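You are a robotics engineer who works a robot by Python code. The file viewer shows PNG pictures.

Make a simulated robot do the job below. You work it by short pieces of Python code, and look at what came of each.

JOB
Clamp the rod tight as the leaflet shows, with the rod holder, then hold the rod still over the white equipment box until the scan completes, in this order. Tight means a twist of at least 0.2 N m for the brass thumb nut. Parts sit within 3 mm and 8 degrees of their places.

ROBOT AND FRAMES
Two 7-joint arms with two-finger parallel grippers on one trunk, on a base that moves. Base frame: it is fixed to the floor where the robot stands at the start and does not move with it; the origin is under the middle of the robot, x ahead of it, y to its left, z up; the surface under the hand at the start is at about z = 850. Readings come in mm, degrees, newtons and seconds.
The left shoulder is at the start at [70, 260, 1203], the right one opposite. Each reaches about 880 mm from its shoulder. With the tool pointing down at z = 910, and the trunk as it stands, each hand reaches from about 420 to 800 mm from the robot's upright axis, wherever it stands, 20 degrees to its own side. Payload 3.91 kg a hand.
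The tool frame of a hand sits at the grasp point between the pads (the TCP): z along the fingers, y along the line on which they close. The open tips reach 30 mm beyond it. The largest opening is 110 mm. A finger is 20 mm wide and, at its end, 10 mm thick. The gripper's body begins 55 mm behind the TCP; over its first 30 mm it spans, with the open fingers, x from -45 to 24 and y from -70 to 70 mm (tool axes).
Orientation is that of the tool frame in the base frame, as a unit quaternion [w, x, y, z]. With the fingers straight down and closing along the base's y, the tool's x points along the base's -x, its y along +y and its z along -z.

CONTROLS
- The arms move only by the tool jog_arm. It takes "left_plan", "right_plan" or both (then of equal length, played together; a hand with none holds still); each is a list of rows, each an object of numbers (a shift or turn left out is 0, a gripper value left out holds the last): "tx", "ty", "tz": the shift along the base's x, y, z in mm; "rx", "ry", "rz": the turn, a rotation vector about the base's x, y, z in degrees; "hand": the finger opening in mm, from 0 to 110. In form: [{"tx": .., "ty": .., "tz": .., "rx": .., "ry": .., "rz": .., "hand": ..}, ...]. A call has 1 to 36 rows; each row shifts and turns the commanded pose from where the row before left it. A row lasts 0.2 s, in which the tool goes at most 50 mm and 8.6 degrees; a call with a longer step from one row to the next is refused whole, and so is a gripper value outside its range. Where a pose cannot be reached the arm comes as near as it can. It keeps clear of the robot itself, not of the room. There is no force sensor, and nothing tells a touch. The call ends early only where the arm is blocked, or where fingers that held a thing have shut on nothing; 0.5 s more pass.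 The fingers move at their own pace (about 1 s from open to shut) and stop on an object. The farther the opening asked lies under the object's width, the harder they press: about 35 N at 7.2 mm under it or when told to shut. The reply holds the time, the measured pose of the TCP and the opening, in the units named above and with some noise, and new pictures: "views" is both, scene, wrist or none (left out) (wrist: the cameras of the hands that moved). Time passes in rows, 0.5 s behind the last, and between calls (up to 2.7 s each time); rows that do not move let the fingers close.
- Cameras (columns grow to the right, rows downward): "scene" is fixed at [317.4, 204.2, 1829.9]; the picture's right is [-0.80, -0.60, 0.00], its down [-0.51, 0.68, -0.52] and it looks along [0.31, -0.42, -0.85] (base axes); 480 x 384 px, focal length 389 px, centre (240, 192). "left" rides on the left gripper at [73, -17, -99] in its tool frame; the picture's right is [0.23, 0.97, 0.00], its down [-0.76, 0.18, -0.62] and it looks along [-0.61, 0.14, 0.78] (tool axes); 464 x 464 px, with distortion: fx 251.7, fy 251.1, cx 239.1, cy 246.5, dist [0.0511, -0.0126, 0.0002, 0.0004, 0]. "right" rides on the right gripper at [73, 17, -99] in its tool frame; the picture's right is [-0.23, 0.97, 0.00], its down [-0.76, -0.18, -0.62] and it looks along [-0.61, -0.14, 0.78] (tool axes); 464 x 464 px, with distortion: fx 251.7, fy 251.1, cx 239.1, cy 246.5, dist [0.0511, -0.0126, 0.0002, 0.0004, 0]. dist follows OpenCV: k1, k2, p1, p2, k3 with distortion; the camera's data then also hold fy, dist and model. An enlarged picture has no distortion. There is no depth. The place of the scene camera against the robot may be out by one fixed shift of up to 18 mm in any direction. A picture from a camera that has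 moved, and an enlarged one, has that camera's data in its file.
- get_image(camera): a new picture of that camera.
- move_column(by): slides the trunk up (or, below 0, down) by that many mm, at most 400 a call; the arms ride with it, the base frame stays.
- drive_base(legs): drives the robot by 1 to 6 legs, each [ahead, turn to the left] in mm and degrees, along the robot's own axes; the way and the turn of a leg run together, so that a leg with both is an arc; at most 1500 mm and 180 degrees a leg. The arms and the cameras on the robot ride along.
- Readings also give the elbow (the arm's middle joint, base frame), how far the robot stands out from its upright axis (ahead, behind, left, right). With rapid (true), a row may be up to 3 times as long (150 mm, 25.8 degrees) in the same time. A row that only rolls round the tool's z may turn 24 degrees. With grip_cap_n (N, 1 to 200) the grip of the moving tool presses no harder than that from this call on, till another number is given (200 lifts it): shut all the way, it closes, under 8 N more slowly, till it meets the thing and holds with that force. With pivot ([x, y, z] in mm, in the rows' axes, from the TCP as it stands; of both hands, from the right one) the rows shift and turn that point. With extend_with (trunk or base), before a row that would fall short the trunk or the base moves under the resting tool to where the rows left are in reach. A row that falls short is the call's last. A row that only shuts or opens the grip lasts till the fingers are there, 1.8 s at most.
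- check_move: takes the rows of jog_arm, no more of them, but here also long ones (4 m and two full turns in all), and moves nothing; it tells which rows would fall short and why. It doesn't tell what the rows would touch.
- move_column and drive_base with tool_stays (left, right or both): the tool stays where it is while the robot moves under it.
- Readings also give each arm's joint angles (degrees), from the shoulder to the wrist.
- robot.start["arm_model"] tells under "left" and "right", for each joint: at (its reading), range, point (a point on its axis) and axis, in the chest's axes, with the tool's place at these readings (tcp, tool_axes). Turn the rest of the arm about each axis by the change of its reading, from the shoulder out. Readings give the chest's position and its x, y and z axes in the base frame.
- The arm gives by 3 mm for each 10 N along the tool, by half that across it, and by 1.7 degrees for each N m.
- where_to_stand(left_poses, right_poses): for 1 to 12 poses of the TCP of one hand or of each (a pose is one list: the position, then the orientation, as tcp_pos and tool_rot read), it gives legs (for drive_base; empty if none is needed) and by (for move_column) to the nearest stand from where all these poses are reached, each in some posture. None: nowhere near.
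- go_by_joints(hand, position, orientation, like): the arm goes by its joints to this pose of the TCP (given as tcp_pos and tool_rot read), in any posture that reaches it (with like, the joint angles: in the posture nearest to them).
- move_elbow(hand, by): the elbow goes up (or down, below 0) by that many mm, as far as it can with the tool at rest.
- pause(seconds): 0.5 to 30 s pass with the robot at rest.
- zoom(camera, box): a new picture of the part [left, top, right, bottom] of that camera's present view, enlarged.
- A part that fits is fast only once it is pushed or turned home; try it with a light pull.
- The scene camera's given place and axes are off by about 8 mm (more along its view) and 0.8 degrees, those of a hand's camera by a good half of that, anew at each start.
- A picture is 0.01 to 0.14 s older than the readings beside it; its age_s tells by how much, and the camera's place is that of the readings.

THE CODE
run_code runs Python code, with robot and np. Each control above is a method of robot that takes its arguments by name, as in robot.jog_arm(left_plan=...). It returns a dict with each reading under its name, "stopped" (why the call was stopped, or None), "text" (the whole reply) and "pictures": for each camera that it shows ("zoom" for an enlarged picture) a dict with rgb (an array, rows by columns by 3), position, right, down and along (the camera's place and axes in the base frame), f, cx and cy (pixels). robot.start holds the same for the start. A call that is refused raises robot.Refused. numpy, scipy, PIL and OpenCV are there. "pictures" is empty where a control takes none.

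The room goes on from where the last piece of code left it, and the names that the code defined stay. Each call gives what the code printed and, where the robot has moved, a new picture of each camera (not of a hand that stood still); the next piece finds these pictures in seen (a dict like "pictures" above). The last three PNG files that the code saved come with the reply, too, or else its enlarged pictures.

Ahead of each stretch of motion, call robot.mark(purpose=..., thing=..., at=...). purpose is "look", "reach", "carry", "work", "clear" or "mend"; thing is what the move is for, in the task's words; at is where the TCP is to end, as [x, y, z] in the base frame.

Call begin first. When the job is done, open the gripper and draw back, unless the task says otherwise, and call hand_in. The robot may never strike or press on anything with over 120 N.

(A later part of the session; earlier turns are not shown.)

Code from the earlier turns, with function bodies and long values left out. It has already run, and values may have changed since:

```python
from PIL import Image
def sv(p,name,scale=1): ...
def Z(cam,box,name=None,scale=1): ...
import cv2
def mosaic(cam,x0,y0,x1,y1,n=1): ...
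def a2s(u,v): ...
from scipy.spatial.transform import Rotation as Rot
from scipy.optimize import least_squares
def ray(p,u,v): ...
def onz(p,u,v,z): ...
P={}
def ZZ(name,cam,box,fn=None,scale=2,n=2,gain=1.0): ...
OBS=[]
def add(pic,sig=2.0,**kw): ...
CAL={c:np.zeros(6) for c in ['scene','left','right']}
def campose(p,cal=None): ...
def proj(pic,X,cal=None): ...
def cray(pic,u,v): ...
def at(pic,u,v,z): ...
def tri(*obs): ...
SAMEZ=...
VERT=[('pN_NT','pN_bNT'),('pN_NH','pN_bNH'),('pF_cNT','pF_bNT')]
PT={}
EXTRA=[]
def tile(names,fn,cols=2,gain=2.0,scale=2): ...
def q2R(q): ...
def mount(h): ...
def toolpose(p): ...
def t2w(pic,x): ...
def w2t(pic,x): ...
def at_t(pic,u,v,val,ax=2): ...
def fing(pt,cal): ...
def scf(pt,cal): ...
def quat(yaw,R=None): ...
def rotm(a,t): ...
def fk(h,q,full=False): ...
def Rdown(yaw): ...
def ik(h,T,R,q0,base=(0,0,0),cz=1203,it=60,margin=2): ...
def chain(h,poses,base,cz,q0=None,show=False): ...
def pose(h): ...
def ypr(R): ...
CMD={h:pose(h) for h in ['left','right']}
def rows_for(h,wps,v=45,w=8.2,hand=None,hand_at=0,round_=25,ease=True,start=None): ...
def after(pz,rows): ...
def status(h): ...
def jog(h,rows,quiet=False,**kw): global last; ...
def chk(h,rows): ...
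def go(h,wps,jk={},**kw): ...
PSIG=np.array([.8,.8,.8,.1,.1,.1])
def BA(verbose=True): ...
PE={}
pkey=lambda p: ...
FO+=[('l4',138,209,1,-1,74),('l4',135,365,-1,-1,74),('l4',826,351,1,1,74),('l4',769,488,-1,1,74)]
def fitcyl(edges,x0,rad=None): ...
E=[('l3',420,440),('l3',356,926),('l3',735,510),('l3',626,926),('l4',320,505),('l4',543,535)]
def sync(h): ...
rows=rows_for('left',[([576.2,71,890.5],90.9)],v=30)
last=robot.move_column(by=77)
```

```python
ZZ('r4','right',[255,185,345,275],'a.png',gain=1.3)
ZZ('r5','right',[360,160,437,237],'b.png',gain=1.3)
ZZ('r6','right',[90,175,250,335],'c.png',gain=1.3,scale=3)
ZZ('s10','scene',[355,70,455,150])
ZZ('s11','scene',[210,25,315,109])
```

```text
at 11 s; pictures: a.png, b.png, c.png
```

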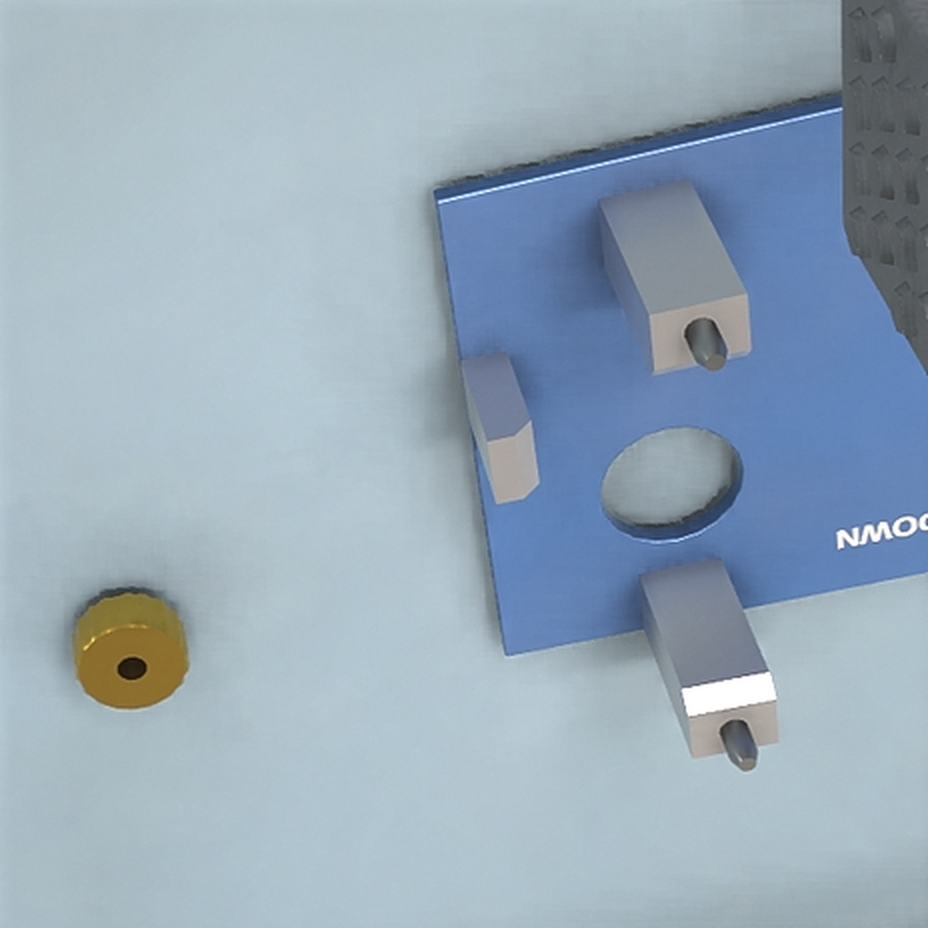

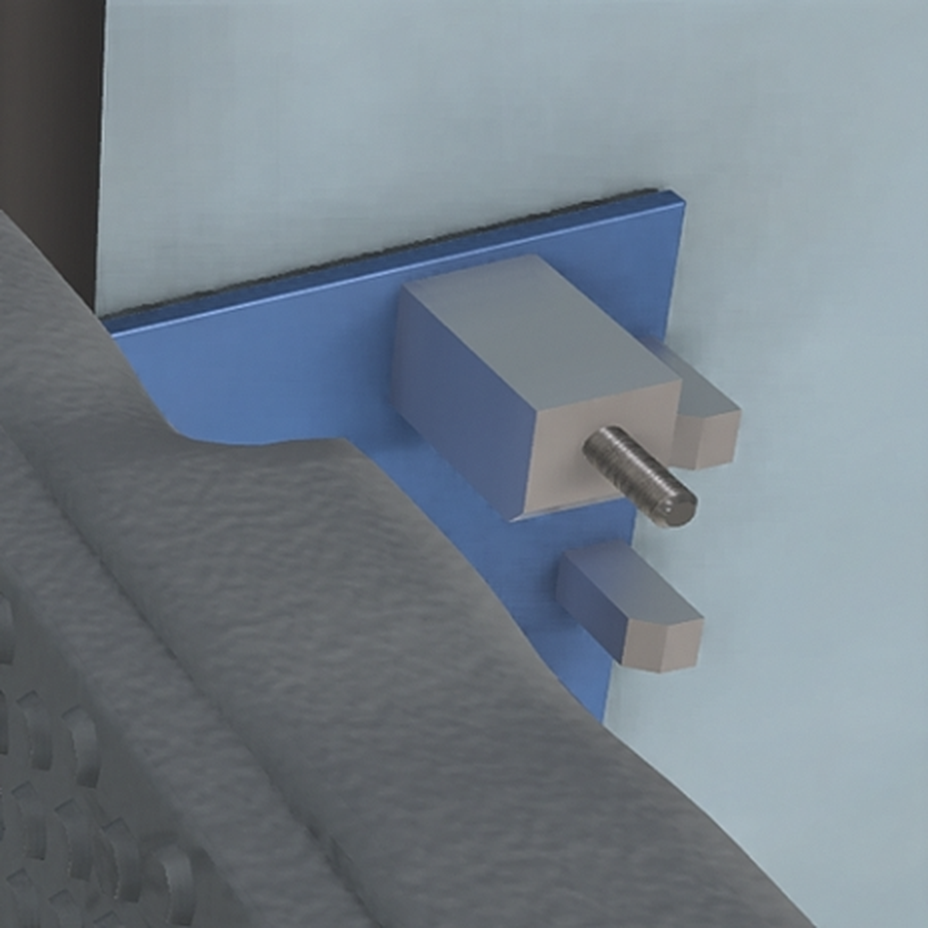

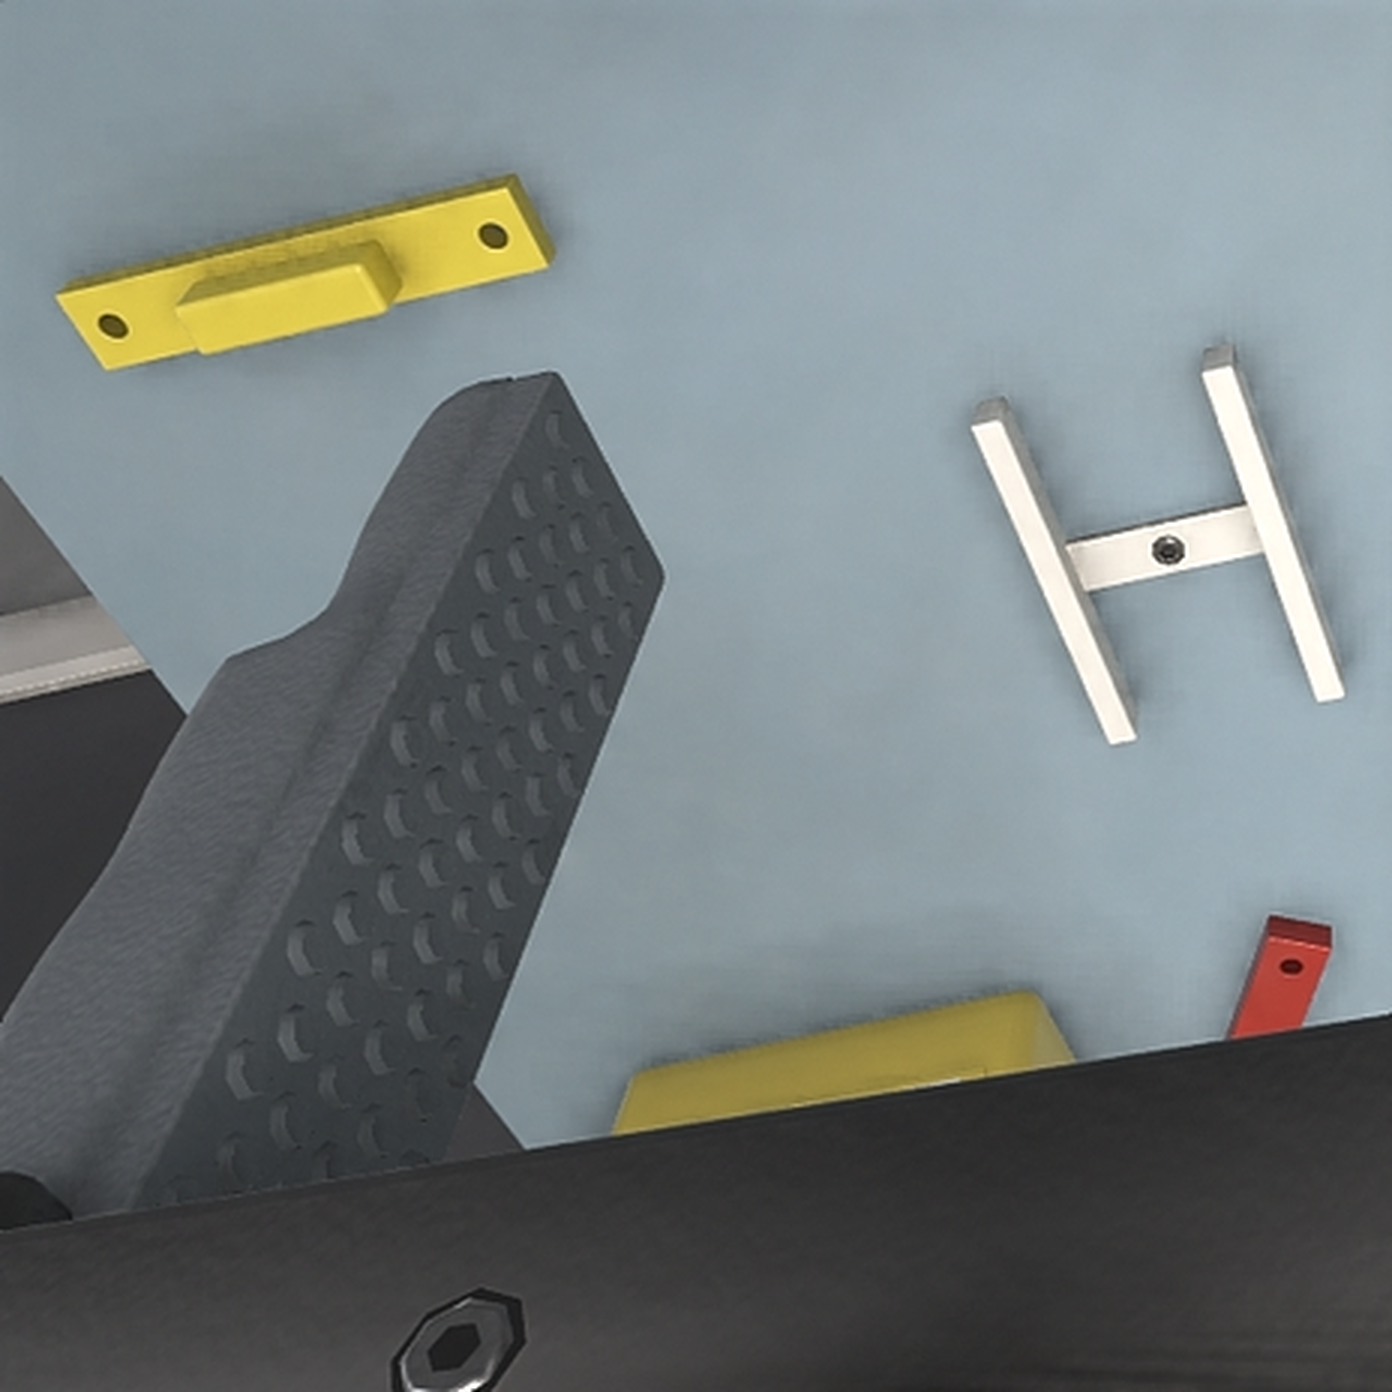

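```python
add('r4',plNH=(438,203),plFH=(505,656),nut1=(132,668),qN=(715,362),qF=(748,764),qN_NH=(650,313),qN_NT=(748,293),hole=(672,484))
add('r5',plNT=(685,204),pN_NH=(536,410),pN_NT=(682,379),pN_bNT=(533,253),pN_bNH=(402,283),sN=(678,512))
add('r6',y1=(114,325),y2=(493,236),Hs=(1168,550),H1=(971,426),H2=(1110,745),H3=(1233,364),H4=(1345,696),red2=(1291,967))
add('s6',red2=(614,495))
BA(['plNT','plNH','sN','sF','qN','qF','nut1','y1','y2','red2','Hs','pN_NT','qN_NT'])
def show(name,fn,gain=1.5,pts=None,lines=None):
    p=P[name];s=p['scale']
    im=cv2.resize(np.clip(p['rgb']*gain,0,255).astype('uint8'),None,fx=s,fy=s,interpolation=cv2.INTER_CUBIC)
    for X in (pts if pts is not None else []):
        u=proj(name,X);cv2.drawMarker(im,(int(round(u[0]-.5)),int(round(u[1]-.5))),(0,255,0),cv2.MARKER_CROSS,14,1)
    for L in (lines or []):
        cv2.polylines(im,[np.round((proj(name,np.array(L))-.5)*16).astype(np.int32)],False,(0,255,0),1,cv2.LINE_AA,4)
    Image.fromarray(im).save(fn)
box=lambda x0,x1,y0,y1,z:[[x0,y0,z],[x1,y0,z],[x1,y1,z],[x0,y1,z],[x0,y0,z]]
show('s10','a.png',2,lines=[t2w('r4',box(-45,24,-70,70,-55)),t2w('r4',box(-45,24,-70,70,-85))])
show('s11','b.png')
print([at_t('l6',*q,24,0) for q in [(820,660),(900,808),(0,540)]])
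```

```text
cost 23.084450862388092 n 160
scene [-9.    0.21 10.41  0.72 -0.47  0.22] +- [3.46 3.14 2.32 0.2  0.22 0.14]
left [ 9.74 -0.71  2.78  0.17 -0.21  0.15] +- [0.56 0.53 0.34 0.2  0.19 0.12]
right [-1.28 -1.34 -7.37  0.03 -0.71  0.21] +- [0.57 0.49 0.41 0.17 0.18 0.1 ]
  pe left [ 314  -41 1212] [-0.26 -0.18 -0.21  0.02 -0.04  0.02]
  pe left [ 596   -2 1085] [ 0.09  0.12  0.29 -0.    0.02 -0.01]
  pe right [ 330 -412 1235] [ 0.    0.22 -0.02 -0.01 -0.04 -0.02]
  pe right [ 330 -412 1312] [-0.08  0.19 -0.02 -0.    0.    0.05]
  pe scene [ 317  204 1830] [-0.2   0.2   0.1  -0.03 -0.06  0.02]
Hs [ 651.85 -529.71  851.25] [1.79 1.62 2.41]
nut1 [ 698.46 -440.59  863.43] [1.58 1.25 2.1 ]
pN_NT [ 597.46 -161.3   899.51] [0.87 0.76 1.7 ]
plNH [ 600.49 -360.96  855.39] [1.1  0.95 1.92]
plNT [ 594.03 -139.49  855.34] [0.92 0.78 1.92]
qF [ 714.87 -317.9   910.61] [1.31 0.96 1.74]
qN [ 612.85 -321.03  910.61] [1.02 0.82 1.73]
qN_NT [ 607.02 -312.1   899.2 ] [1.04 0.82 1.73]
red2 [ 808.92 -534.8   857.23] [2.19 1.83 2.53]
sF [ 677.54 -168.92  921.05] [1.1  0.92 1.64]
sN [ 605.58 -171.    921.05] [0.86 0.75 1.63]
y1 [ 522.9  -759.49  856.04] [1.99 3.84 3.51]
y2 [ 522.27 -658.25  856.03] [1.89 2.9  3.5 ]
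[array([ 24.  ,  51.8 , -55.63]), array([ 24.  ,  50.83, -74.  ]), array([ 24.  , -49.2 , -55.82])]
at 11 s; pictures: a.png, b.png
```

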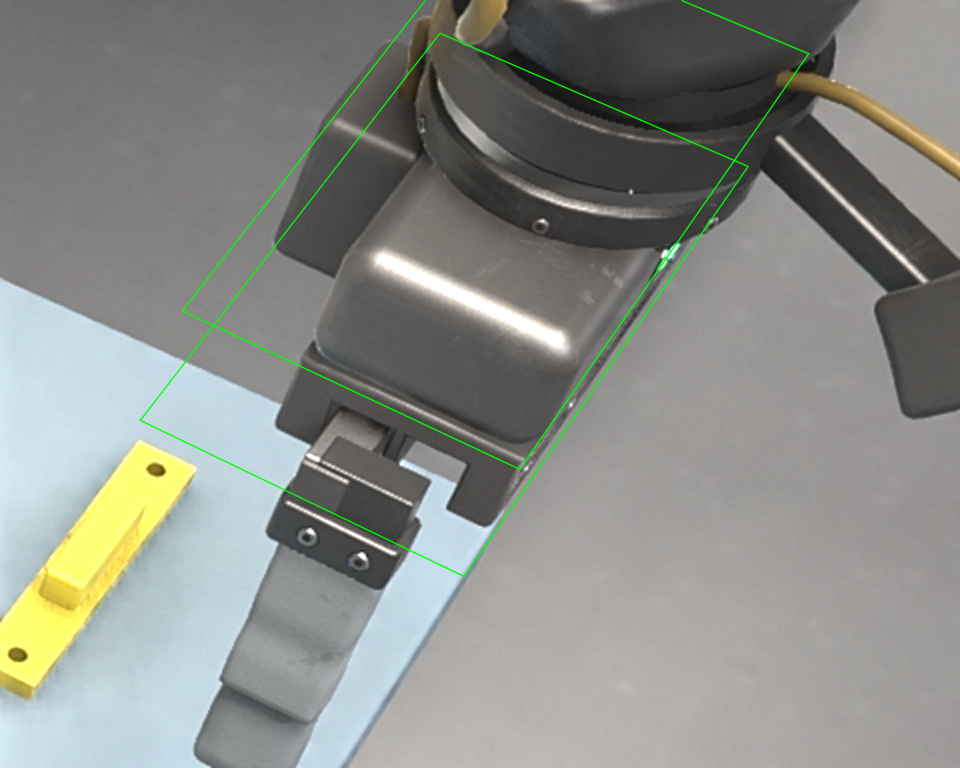

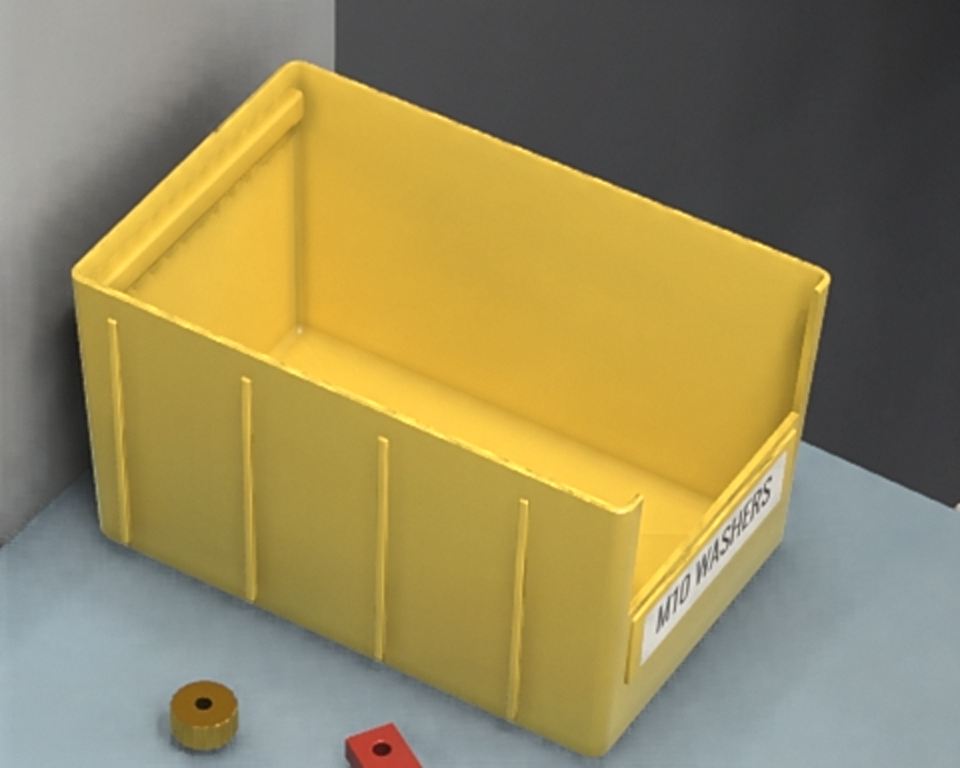

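```python
def drive(legs,**kw):
    global last
    last=robot.drive_base(legs=legs,**kw); sync('left');sync('right')
    print('stopped',last['stopped'],last['robot x, y, heading'],last['time'],'scene at',last['pictures']['scene']['position'])
    return last
r=drive([[0,-43],[343,0]])
sv(r['pictures']['scene'],'a.png',2)
ZZ('x1','right',[0,0,464,464],'b.png',gain=1.5)
if not r['stopped']:
    r=drive([[0,10-r['robot x, y, heading'][2]]])
print(r['text']);status('left');status('right')
```

```text
stopped None [248.8, -235.3, -43.4] 14.9 scene at [ 317.4  204.2 1829.9]
stopped None [250.4, -234.4, 10.6] 17.8 scene at [ 317.4  204.2 1829.9]
time: 17.8
left_tcp_pos: [645.5, -235.1, 1009.7]
left_tool_rot: [-0.003, 0.722, -0.692, 0.001]
left_gripper_width: 43.1
left_joint angles: [102.5, -12.3, -105.4, 101.6, -70.0, 8.1, -74.2]
left_elbow: [643.6, -9.0, 1348.1]
right_tcp_pos: [722.5, -587.0, 1213.2]
right_tool_rot: [0.0, -0.089, 0.996, 0.001]
right_gripper_width: 110.0
right_joint angles: [-17.3, 133.3, 23.0, 120.2, -66.3, 34.4, 143.3]
right_elbow: [515.9, -720.0, 1527.1]
trunk travel left (down, up): [-790.0, 150.0]
robot x, y, heading: [250.4, -234.4, 10.6]
stands out: [500.0, 284.0, 327.0, 612.0]
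chest position: [250.5, -234.8, 1278.9]
chest axes: [[0.9839, 0.1788, -0.0001], [-0.1788, 0.9839, 0.0009], [0.0002, -0.0009, 1.0]]
left cmd [ 647.52 -235.43 1009.2 ] [92.36  0.08 -0.29] | cam [ 647.52 -235.43 1009.2 ] [92.36  0.08 -0.29] | read [ 645.5 -235.1 1009.7] w 43.1 q [ 102  -12 -105  102  -70    8  -74] t 17.8
right cmd [ 721.85 -586.48 1212.81] [10.34  0.05  0.07] | cam [ 721.85 -586.48 1212.81] [10.34  0.05  0.07] | read [ 722.5 -587.  1213.2] w 110.0 q [-17 133  23 120 -66  34 143] t 17.8
at 18 s; pictures: scene, right, left, a.png, b.png
```

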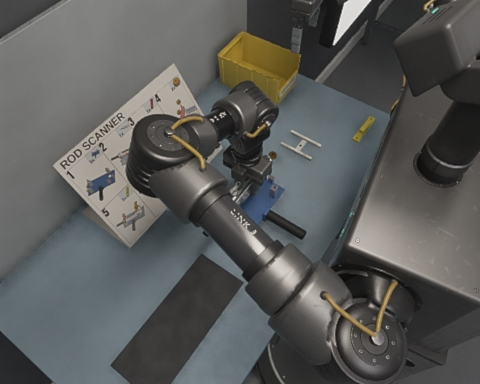

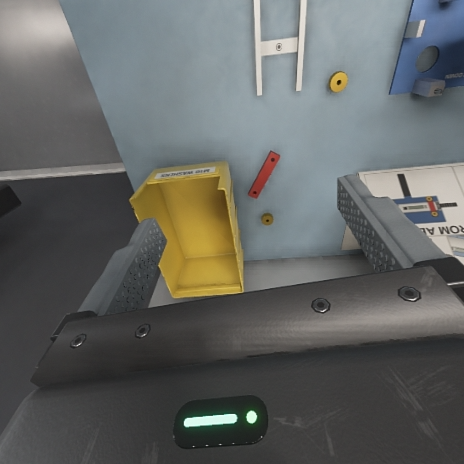

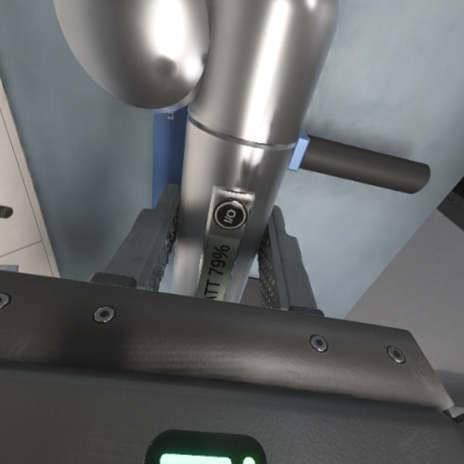

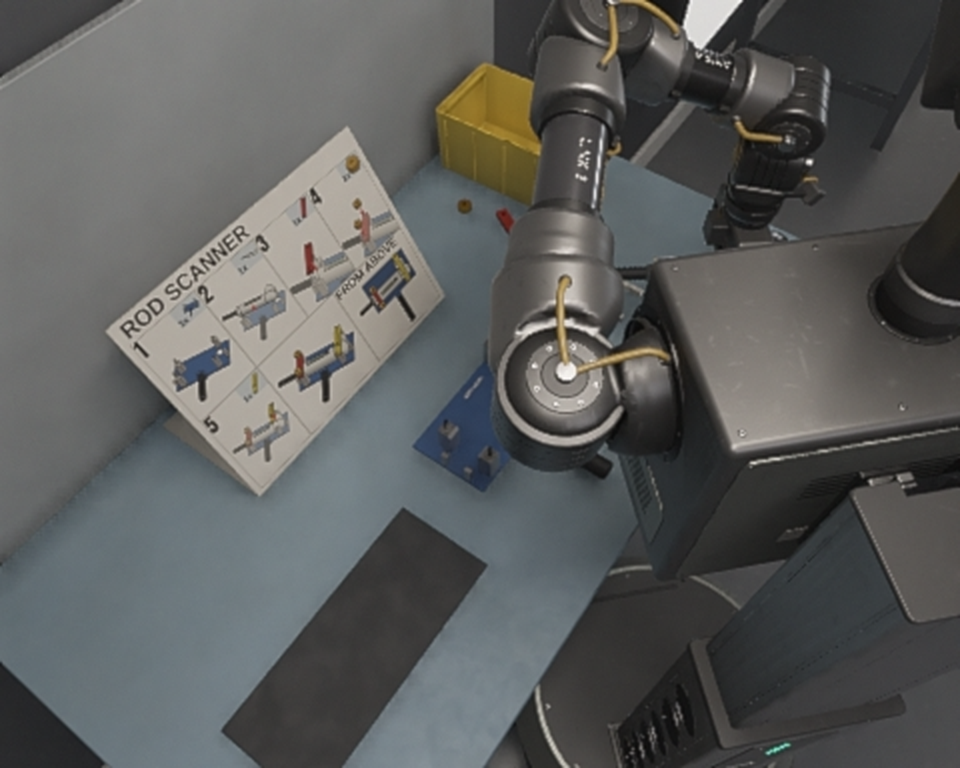

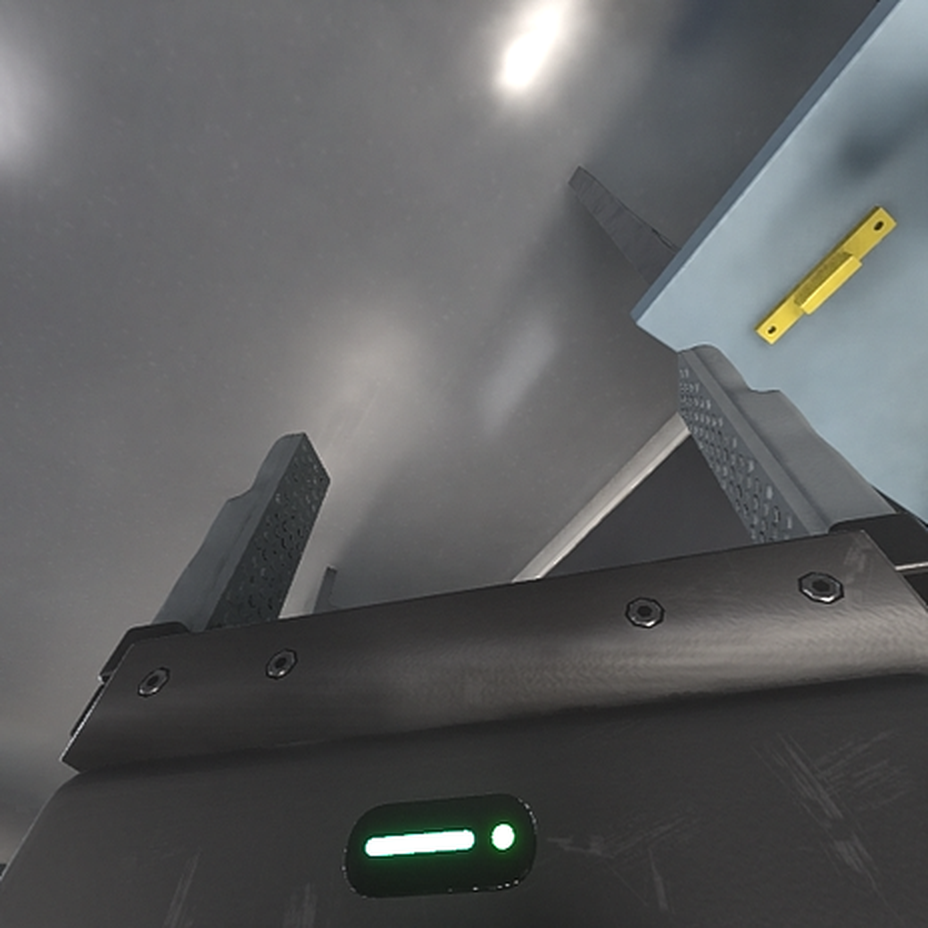

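```python
print('head stop',tri(('r4',531,420),('s2',634,419),('r1',616,454)),tri(('r4',539,484),('s2',577,388),('r1',622,519)),tri(('r4',509,353),('s2',627,476)))
print('tail stop',tri(('r5',628,619),('l1',624,620),('r2',589,652)),tri(('r5',563,553),('l1',674,522),('r2',502,565)))
# rod ends on the mat
def sph(edges,x0):
    return least_squares(lambda x:[np.linalg.norm(np.cross(x-cray(*e)[0],cray(*e)[1]))-22 for e in edges],x0)
s=sph([('s3',603,338),('s3',535,315),('s3',648,410),('l2',240,510),('l2',275,428),('l2',265,585)],[577,-6,876]);print('head centre',s.x,s.fun)
print('btn',PT['btn'],'tail face',at('s7',311,428,876),at('s7',470,563,876),at('s7',385,487,896),'chamfer',at('s7',310,411,876),at('s7',487,555,876),at('l4',420,639,898))
print('btn in tool',at_t('l5',459,426,-12.5),at_t('l6',459,426,-12.5),w2t('l5',PT['btn']))
ZZ('l7','left',[270,100,350,180],'a.png',gain=1.2)
ZZ('s12','scene',[215,165,295,229],'b.png',gain=1.6)
ZZ('r7','right',[200,135,300,235],'c.png',gain=1.2)
ZZ('r8','right',[320,0,464,144])
ZZ('l8','left',[130,90,290,250])
```

```text
head stop (array([ 636.9 , -350.88,  883.67]), [0.13, 0.3, 0.32]) (array([ 653.36, -350.51,  882.97]), [0.09, 0.33, 0.42]) (array([ 637.  , -350.68,  858.96]), [0.18, 0.18])
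tail stop (array([ 656.1 , -148.35,  876.97]), [0.53, 0.35, 0.2]) (array([ 656.37, -148.  ,  854.6 ]), [0.3, 0.26, 0.04])
head centre [574.96  -6.88 879.62] [-0.11  0.74  0.2  -1.04  0.52  0.15]
btn [576.6   49.13 900.6 ] tail face [594.47 169.55 876.  ] [553.39 169.37 876.  ] [570.42 169.72 896.  ] chamfer [596.77 167.36 876.  ] [551.76 166.36 876.  ] [573.38 168.49 898.  ]
btn in tool [ 23.28   0.58 -12.5 ] [ 23.28   0.58 -12.5 ] [ 22.67  -0.47 -12.68]
at 18 s; pictures: a.png, b.png, c.png
```

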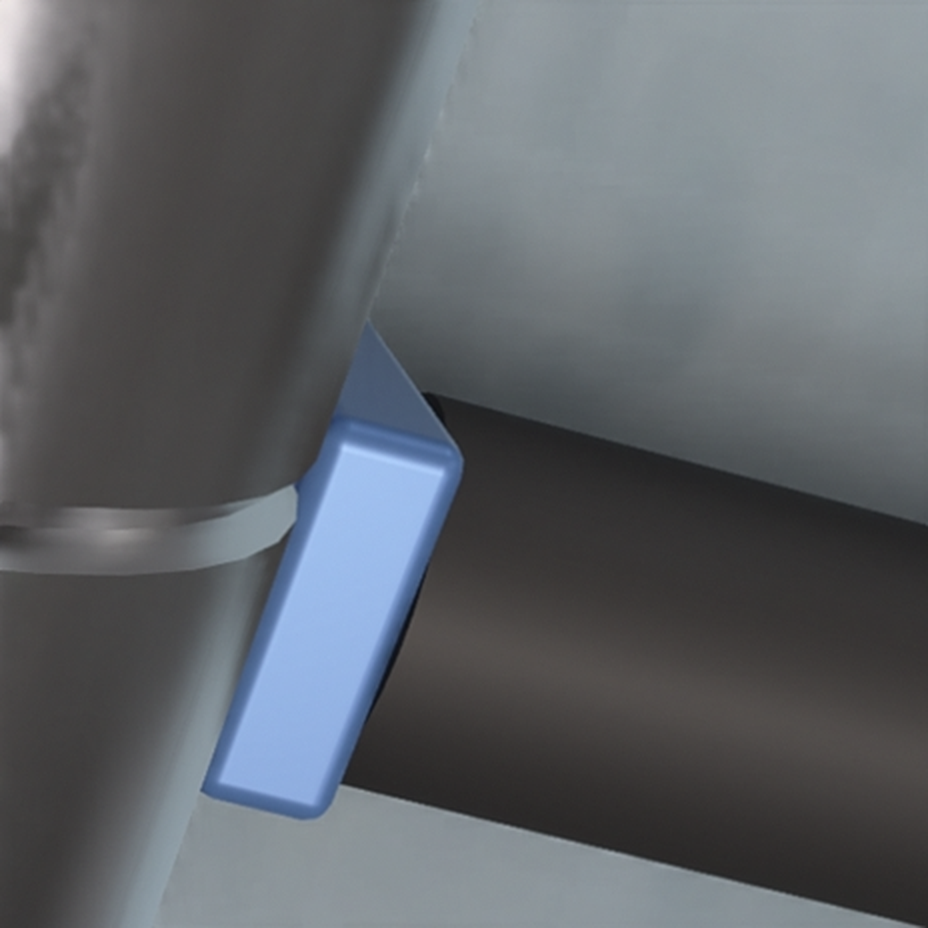

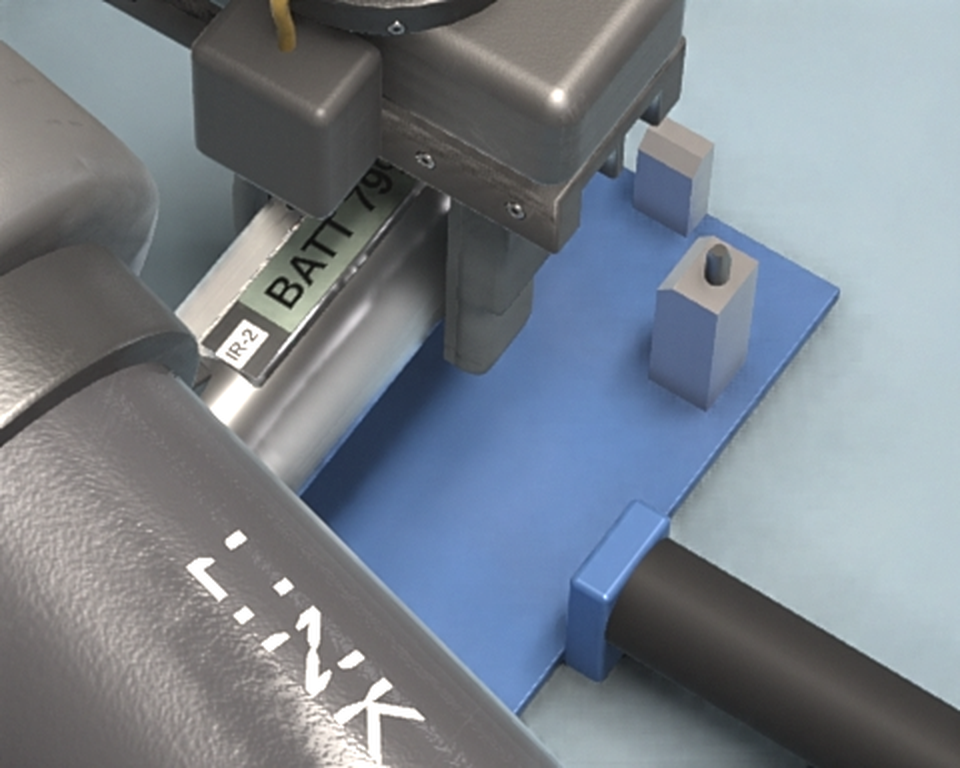

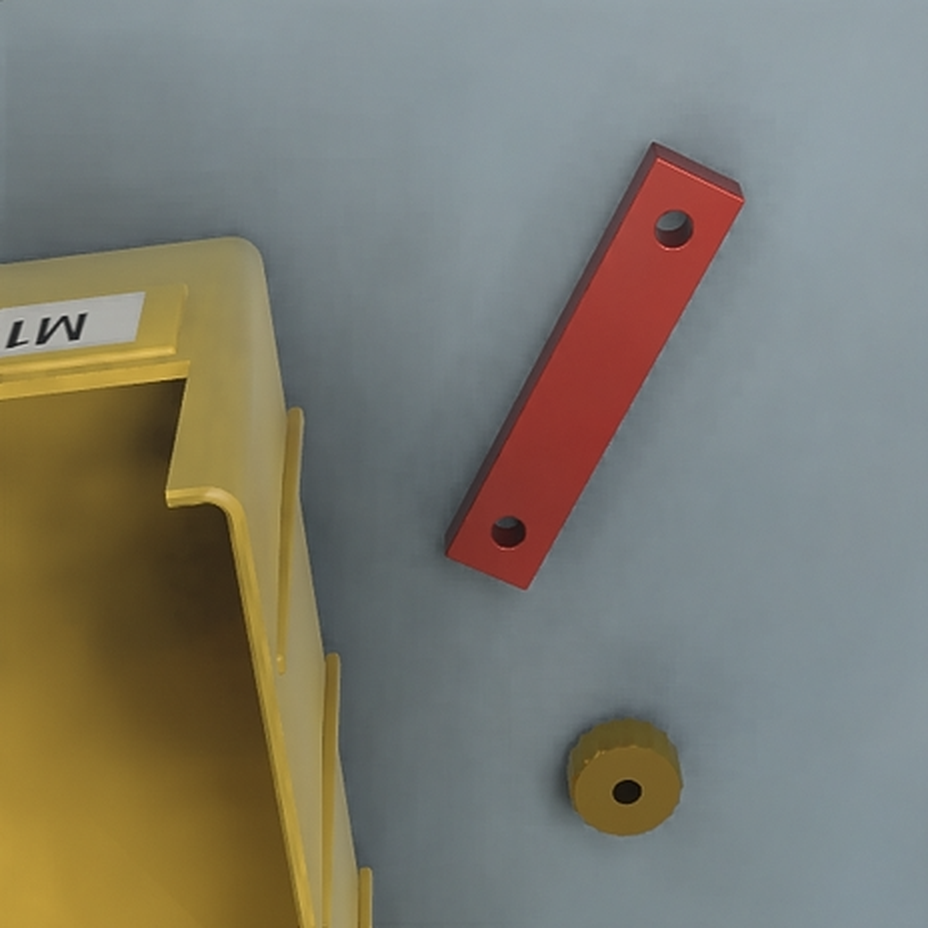

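```python
pl=[PT[k] for k in ['plNT','plFT','plFH','plNH','plNT']]
show('r8','a.png',1.2,pts=[PT['nut1'],PT['qF'],PT['plFH'],PT['hole']])
show('l8','b.png',1.4,lines=[np.linspace(PT['plFT'],PT['plFH'],10)[:8]])
```

```text
at 18 s; pictures: a.png, b.png
```

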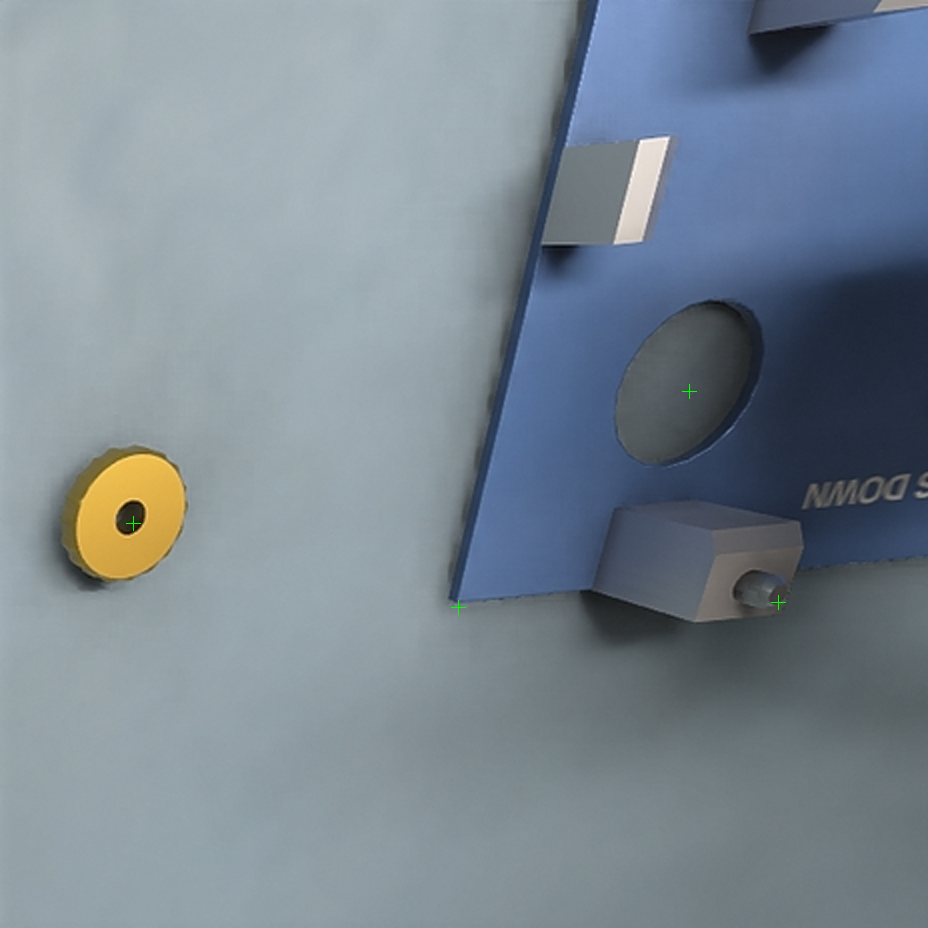

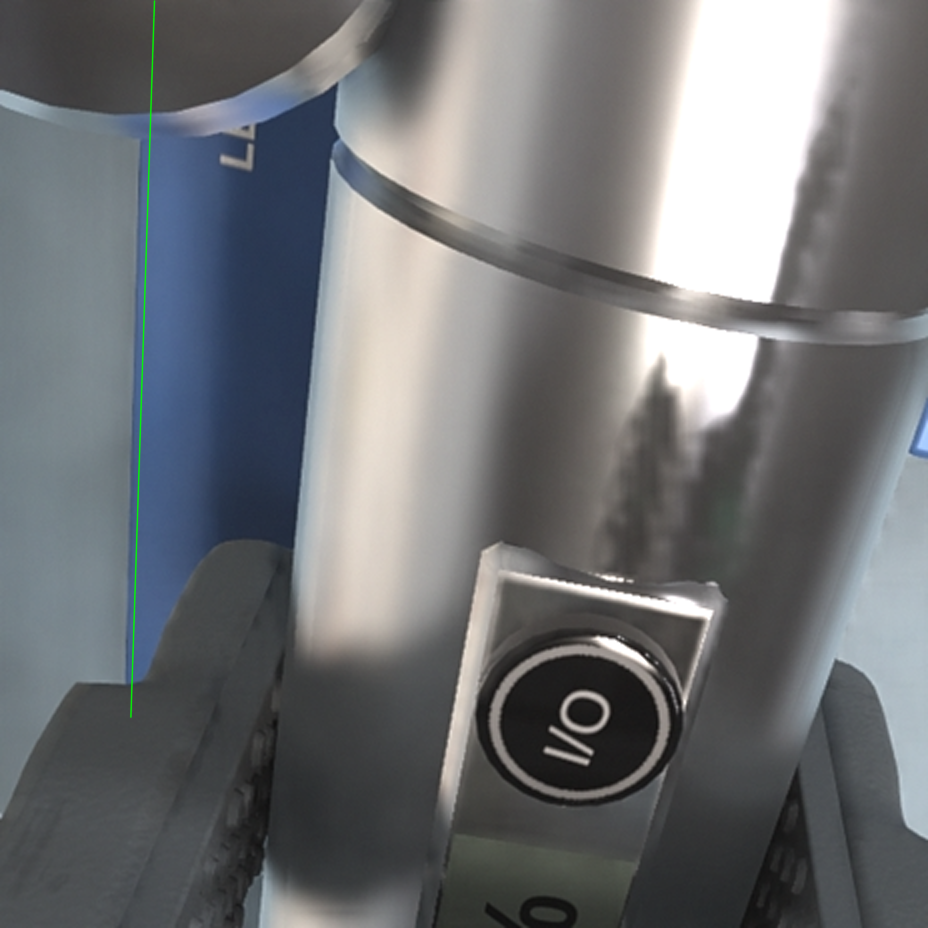

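```python
add('r8',nut1=(131,517),plFH=(460,601),qF=(779,596),hole=(689,383))
add('r7',red2=(674,229),red1=(508,532),nut2=(627,792),binA=(166,497),redA=(744,201),redB=(528,590),redC=(447,556),redD=(658,159))
add('s6',red1=(501,322),nut2=(267,263),redA=(601,534),redB=(453,311),redC=(516,289),redD=(663,511));add('s11',binA=(639,495))
add('l7',sig=4,bFH=(343,443),bNH=(441,467),bNT=(311,804),bFT=(219,782));add('s12',sig=3,bNT=(606,598),bFT=(576,584),bFH=(637,505),bNH=(666,520))
SAMEZ+=[['red1','red2','redA','redB','redC','redD'],['nut1','nut2'],['bFH','bNH','bNT','bFT']]
BA(['plNT','plNH','sN','sF','qN','qF','nut1','nut2','red1','red2','binA','bFH','bNH','bNT','bFT','pN_cFT','pF_cNT','hole'])
print('ir',at('s12',241,343,t2w('l7',[0,0,-10.7])[2]),t2w('l7',[23.1-76.1,0.3,-10.7]))
sync('left')
go('left',[([643.7,-247.8,938],91.7)],v=25)
ZZ('l9','left',[0,0,464,464],'a.png',gain=1.3,scale=3)
ZZ('s13','scene',[215,160,295,224],'b.png',gain=1.6)
ZZ('r9','right',[364,10,464,110],'c.png',gain=1.5)
```

```text
cost 26.122170745967132 n 193
scene [-7.56  0.72 10.47  0.77 -0.55  0.28] +- [2.96 2.73 2.17 0.17 0.19 0.13]
left [ 9.77 -0.72  2.75  0.16 -0.22  0.17] +- [0.52 0.51 0.34 0.19 0.17 0.11]
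right [-1.18 -1.4  -7.33  0.01 -0.75  0.26] +- [0.52 0.42 0.4  0.14 0.16 0.09]
  pe left [ 314  -41 1212] [-0.3  -0.16 -0.22  0.01 -0.05  0.02]
  pe left [ 596   -2 1085] [ 0.08  0.06  0.24  0.    0.02 -0.01]
  pe left [ 667 -308 1108] [ 0.21 -0.06 -0.09  0.01  0.01  0.  ]
  pe right [ 330 -412 1235] [-0.    0.09 -0.11 -0.   -0.03 -0.03]
  pe right [ 330 -412 1312] [-0.07  0.09 -0.14  0.01  0.01  0.04]
  pe right [ 647 -583 1312] [ 0.21  0.33  0.35 -0.03 -0.01  0.05]
  pe scene [ 317  204 1830] [-0.16  0.24  0.09 -0.04 -0.05  0.02]
bFH [ 595.48 -264.22  888.89] [0.67 0.74 1.46]
bFT [ 594.64 -239.18  888.88] [0.67 0.72 1.46]
bNH [ 588.14 -264.59  888.89] [0.67 0.74 1.46]
bNT [ 587.27 -239.55  888.9 ] [0.67 0.73 1.46]
binA [ 806.3  -627.5   970.48] [1.28 1.18 1.81]
hole [ 681.37 -318.93  855.47] [0.9  0.81 1.48]
nut1 [ 698.41 -440.83  863.3 ] [0.94 0.93 1.45]
nut2 [ 935.77 -544.01  863.29] [1.54 1.33 1.47]
pF_cNT [ 663.85 -159.74  895.38] [0.8  0.72 1.43]
pN_cFT [ 618.74 -160.73  895.38] [0.8  0.82 1.44]
plNH [ 600.4  -361.05  855.45] [0.78 0.77 1.48]
plNT [ 594.08 -139.64  855.4 ] [0.69 0.68 1.49]
qF [ 714.84 -318.11  910.63] [0.87 0.81 1.35]
qN [ 612.76 -321.15  910.64] [0.72 0.67 1.34]
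red1 [ 872.39 -569.59  856.87] [1.38 1.32 1.6 ]
red2 [ 809.04 -535.32  856.86] [1.2  1.18 1.6 ]
sF [ 677.52 -169.13  921.11] [0.86 0.82 1.3 ]
sN [ 605.58 -171.16  921.11] [0.63 0.65 1.29]
ir [ 643.23 -183.01 1019.9 ] [ 644.97 -182.5  1019.96]
left cmd [ 643.7 -247.8  938. ] [91.7  0.  -0. ] | cam [ 642.73 -247.91  938.21] [91.83 -0.02 -0.2 ] | read [ 641.3 -247.4  935.8] w 43.1 q [  94  -16 -112   96  -67    2  -77] t 19.1
at 19 s; pictures: scene, left, a.png, b.png, c.png
```

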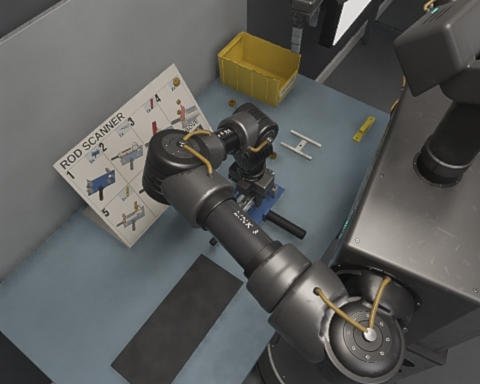

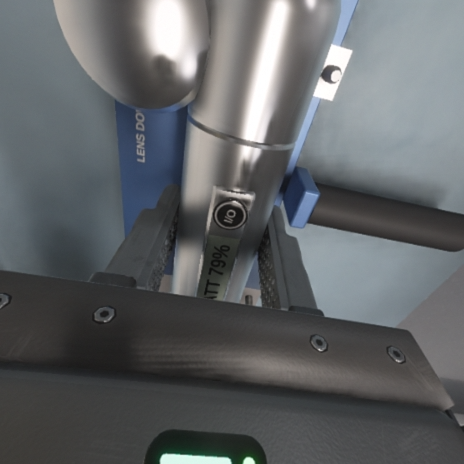

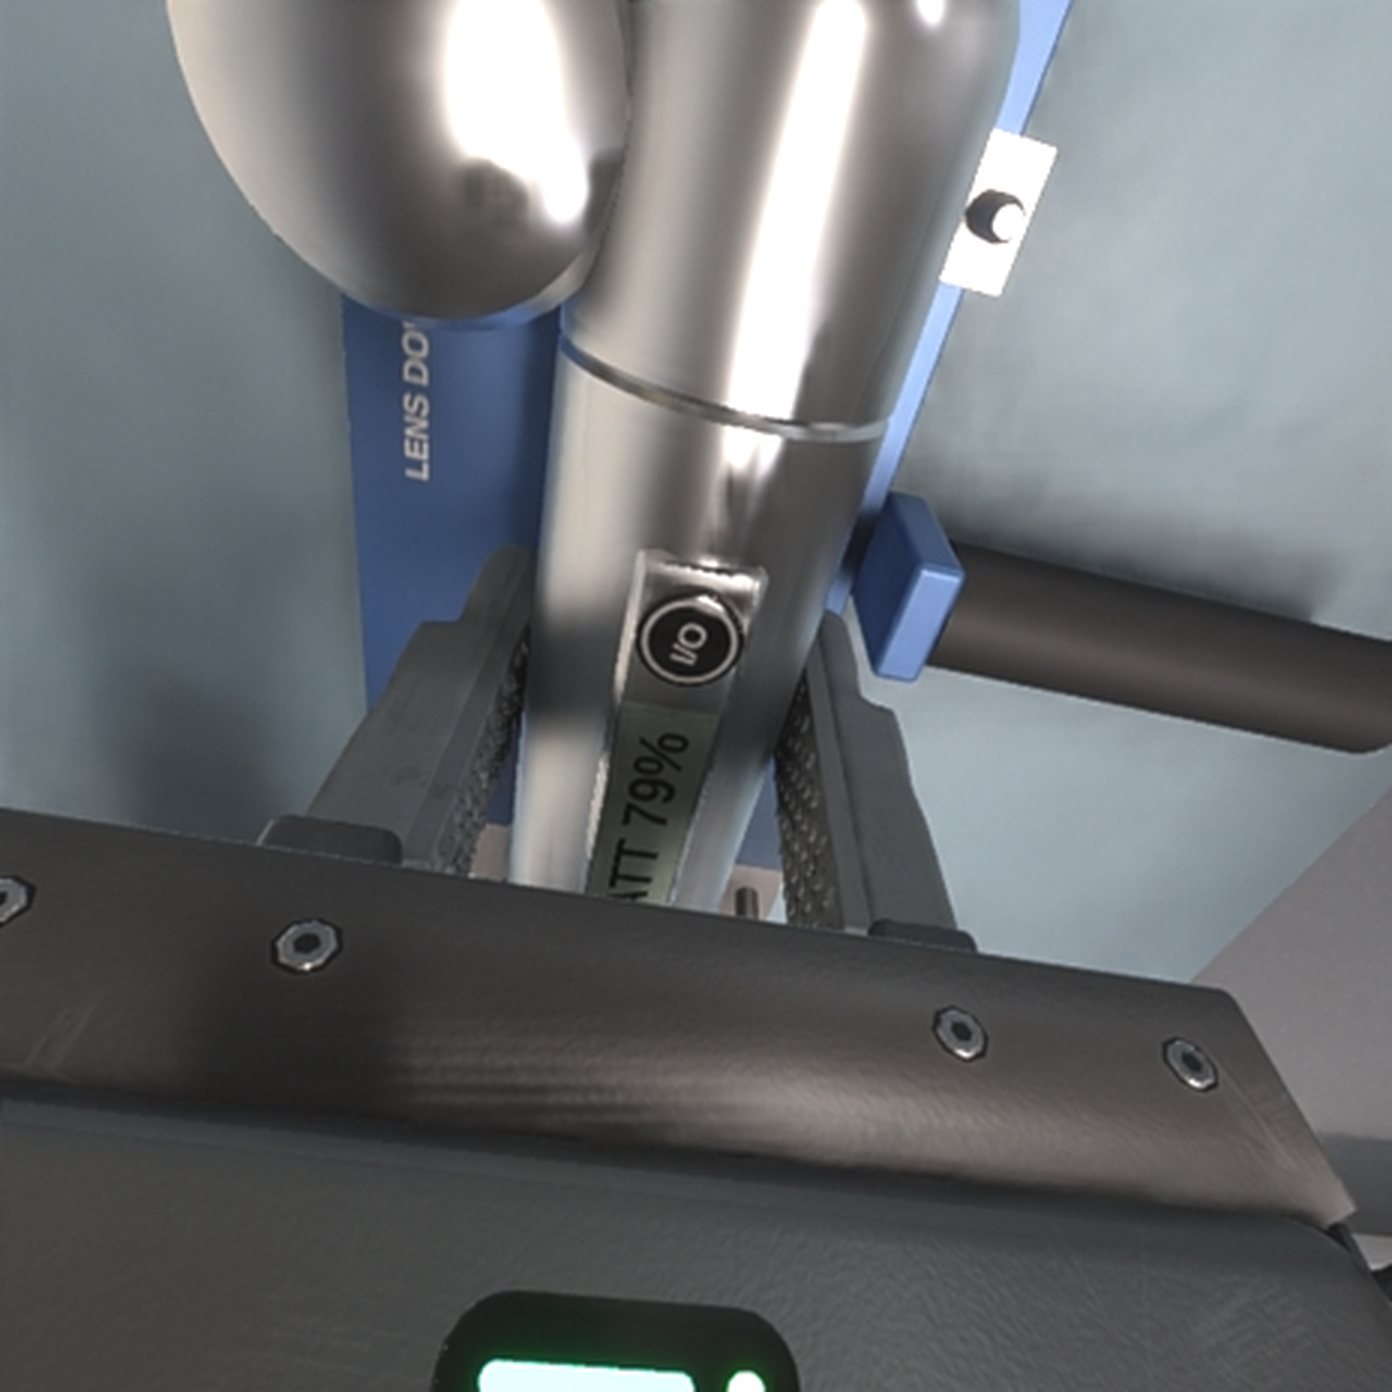

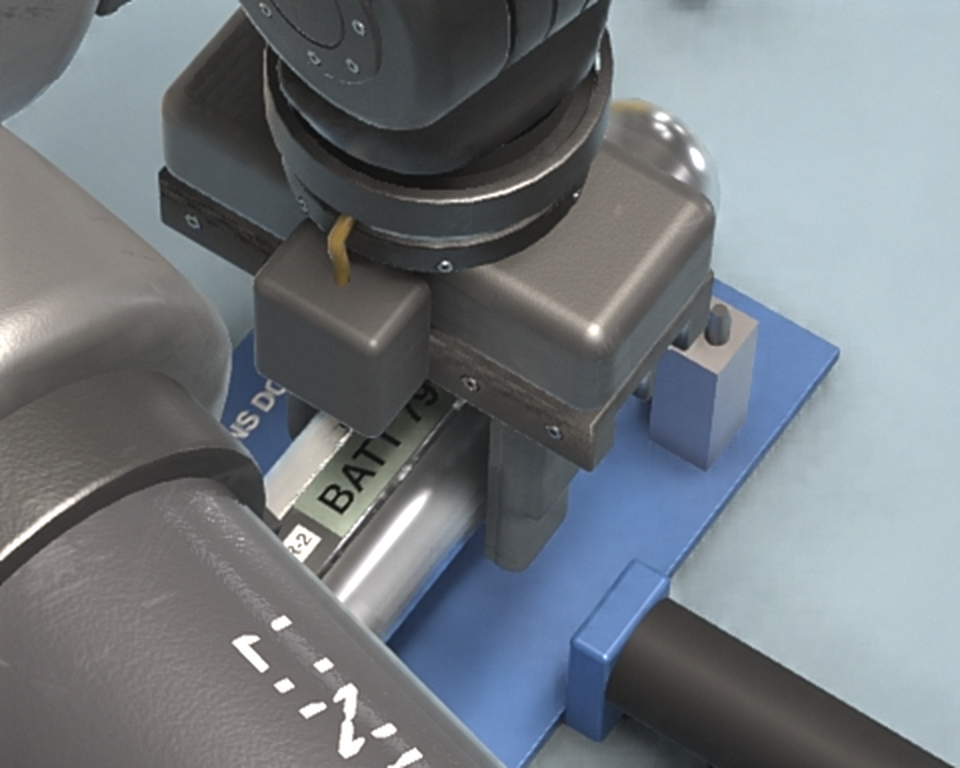

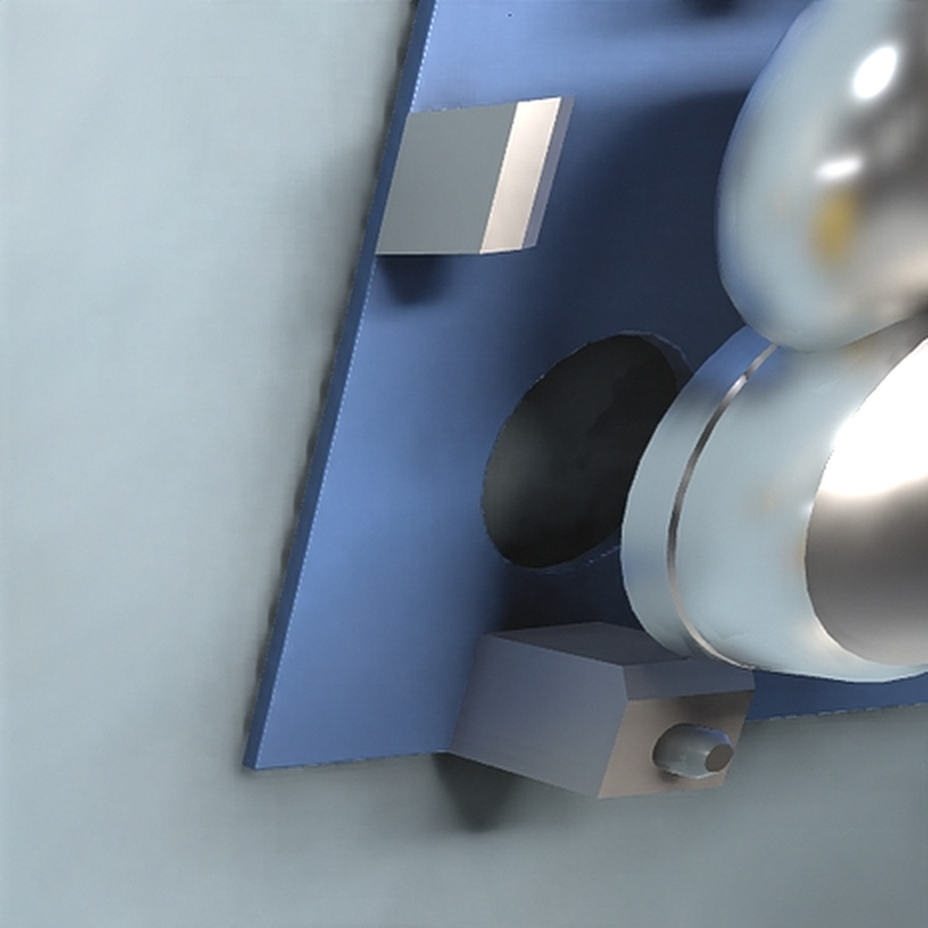

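```python
def pnp(obs,pts=None,sig=2.5,quiet=False):
    # obs: list of (pic,name,u,v) from one pose of one hand camera; returns true tool pose
    pts=PT if pts is None else pts
    T,R=toolpose(obs[0][0])
    def f(x):
        dR=Rot.from_rotvec(np.radians(x[3:])).as_matrix()
        return np.r_[np.concatenate([(proj(p,T+dR.T@(pts[n]-T-x[:3]))-[u,v])/sig for p,n,u,v in obs]),x[:3]/3,x[3:]/np.array([.15,.15,.5])]
    s=least_squares(f,np.zeros(6));x=s.x
    T2,R2=T+x[:3],Rot.from_rotvec(np.radians(x[3:])).as_matrix()@R
    if not quiet: print('pnp d',x,'->',T2,ypr(R2),'res',s.fun[:-6]*sig)
    return T2,R2
o9=dict(qN=(1006,219),qN_NH=(1058,148),qN_NT=(999,297),bFH=(925,568),bNH=(957,576))
T,R=pnp([('l9',n)+uv for n,uv in o9.items()])
add('l9',sig=3,**o9)
x,res=fitcyl([('l9',558,350),('l9',511,880),('l9',888,440),('l9',724,910),('l9',540,560),('l9',820,620)],[643,927,1.7,0,22,-248],22);print(x,res,toolpose('l9')[0])
print('dTN',at('s13',342,539,t2w('l9',[0,0,-10.9])[2]),t2w('l9',[23.1-68.2,7,-10.9]))
```

```text
pnp d [ 0.14 -0.07 -3.94  0.   -0.05 -0.39] -> [ 642.87 -247.97  934.28] [91.44 -0.01 -0.25] res [ 5.71  1.8  -2.35  0.69 -2.68 -2.55 -2.34  0.23  0.59 -0.95]
[642.32 926.2    2.25   0.29  22.  ] [-0.05  0.12  0.24  0.25 -0.09 -0.5   0.15  0.  ] [ 642.73 -247.91  938.21]
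dTN [ 632.71 -202.71  949.11] [ 634.25 -203.05  949.07]
at 19 s; pictures: none, as the robot has not moved
```

```python
ZZ('l10','left',[290,35,367,112]);ZZ('l11','left',[105,95,182,172]);ZZ('l12','left',[150,230,270,350]);ZZ('l13','left',[265,155,342,232])
tile(['l10','l11'],'a.png',gain=1.0);tile(['l12','l13'],'b.png',gain=1.6)
```

```text
at 19 s; pictures: a.png, b.png
```

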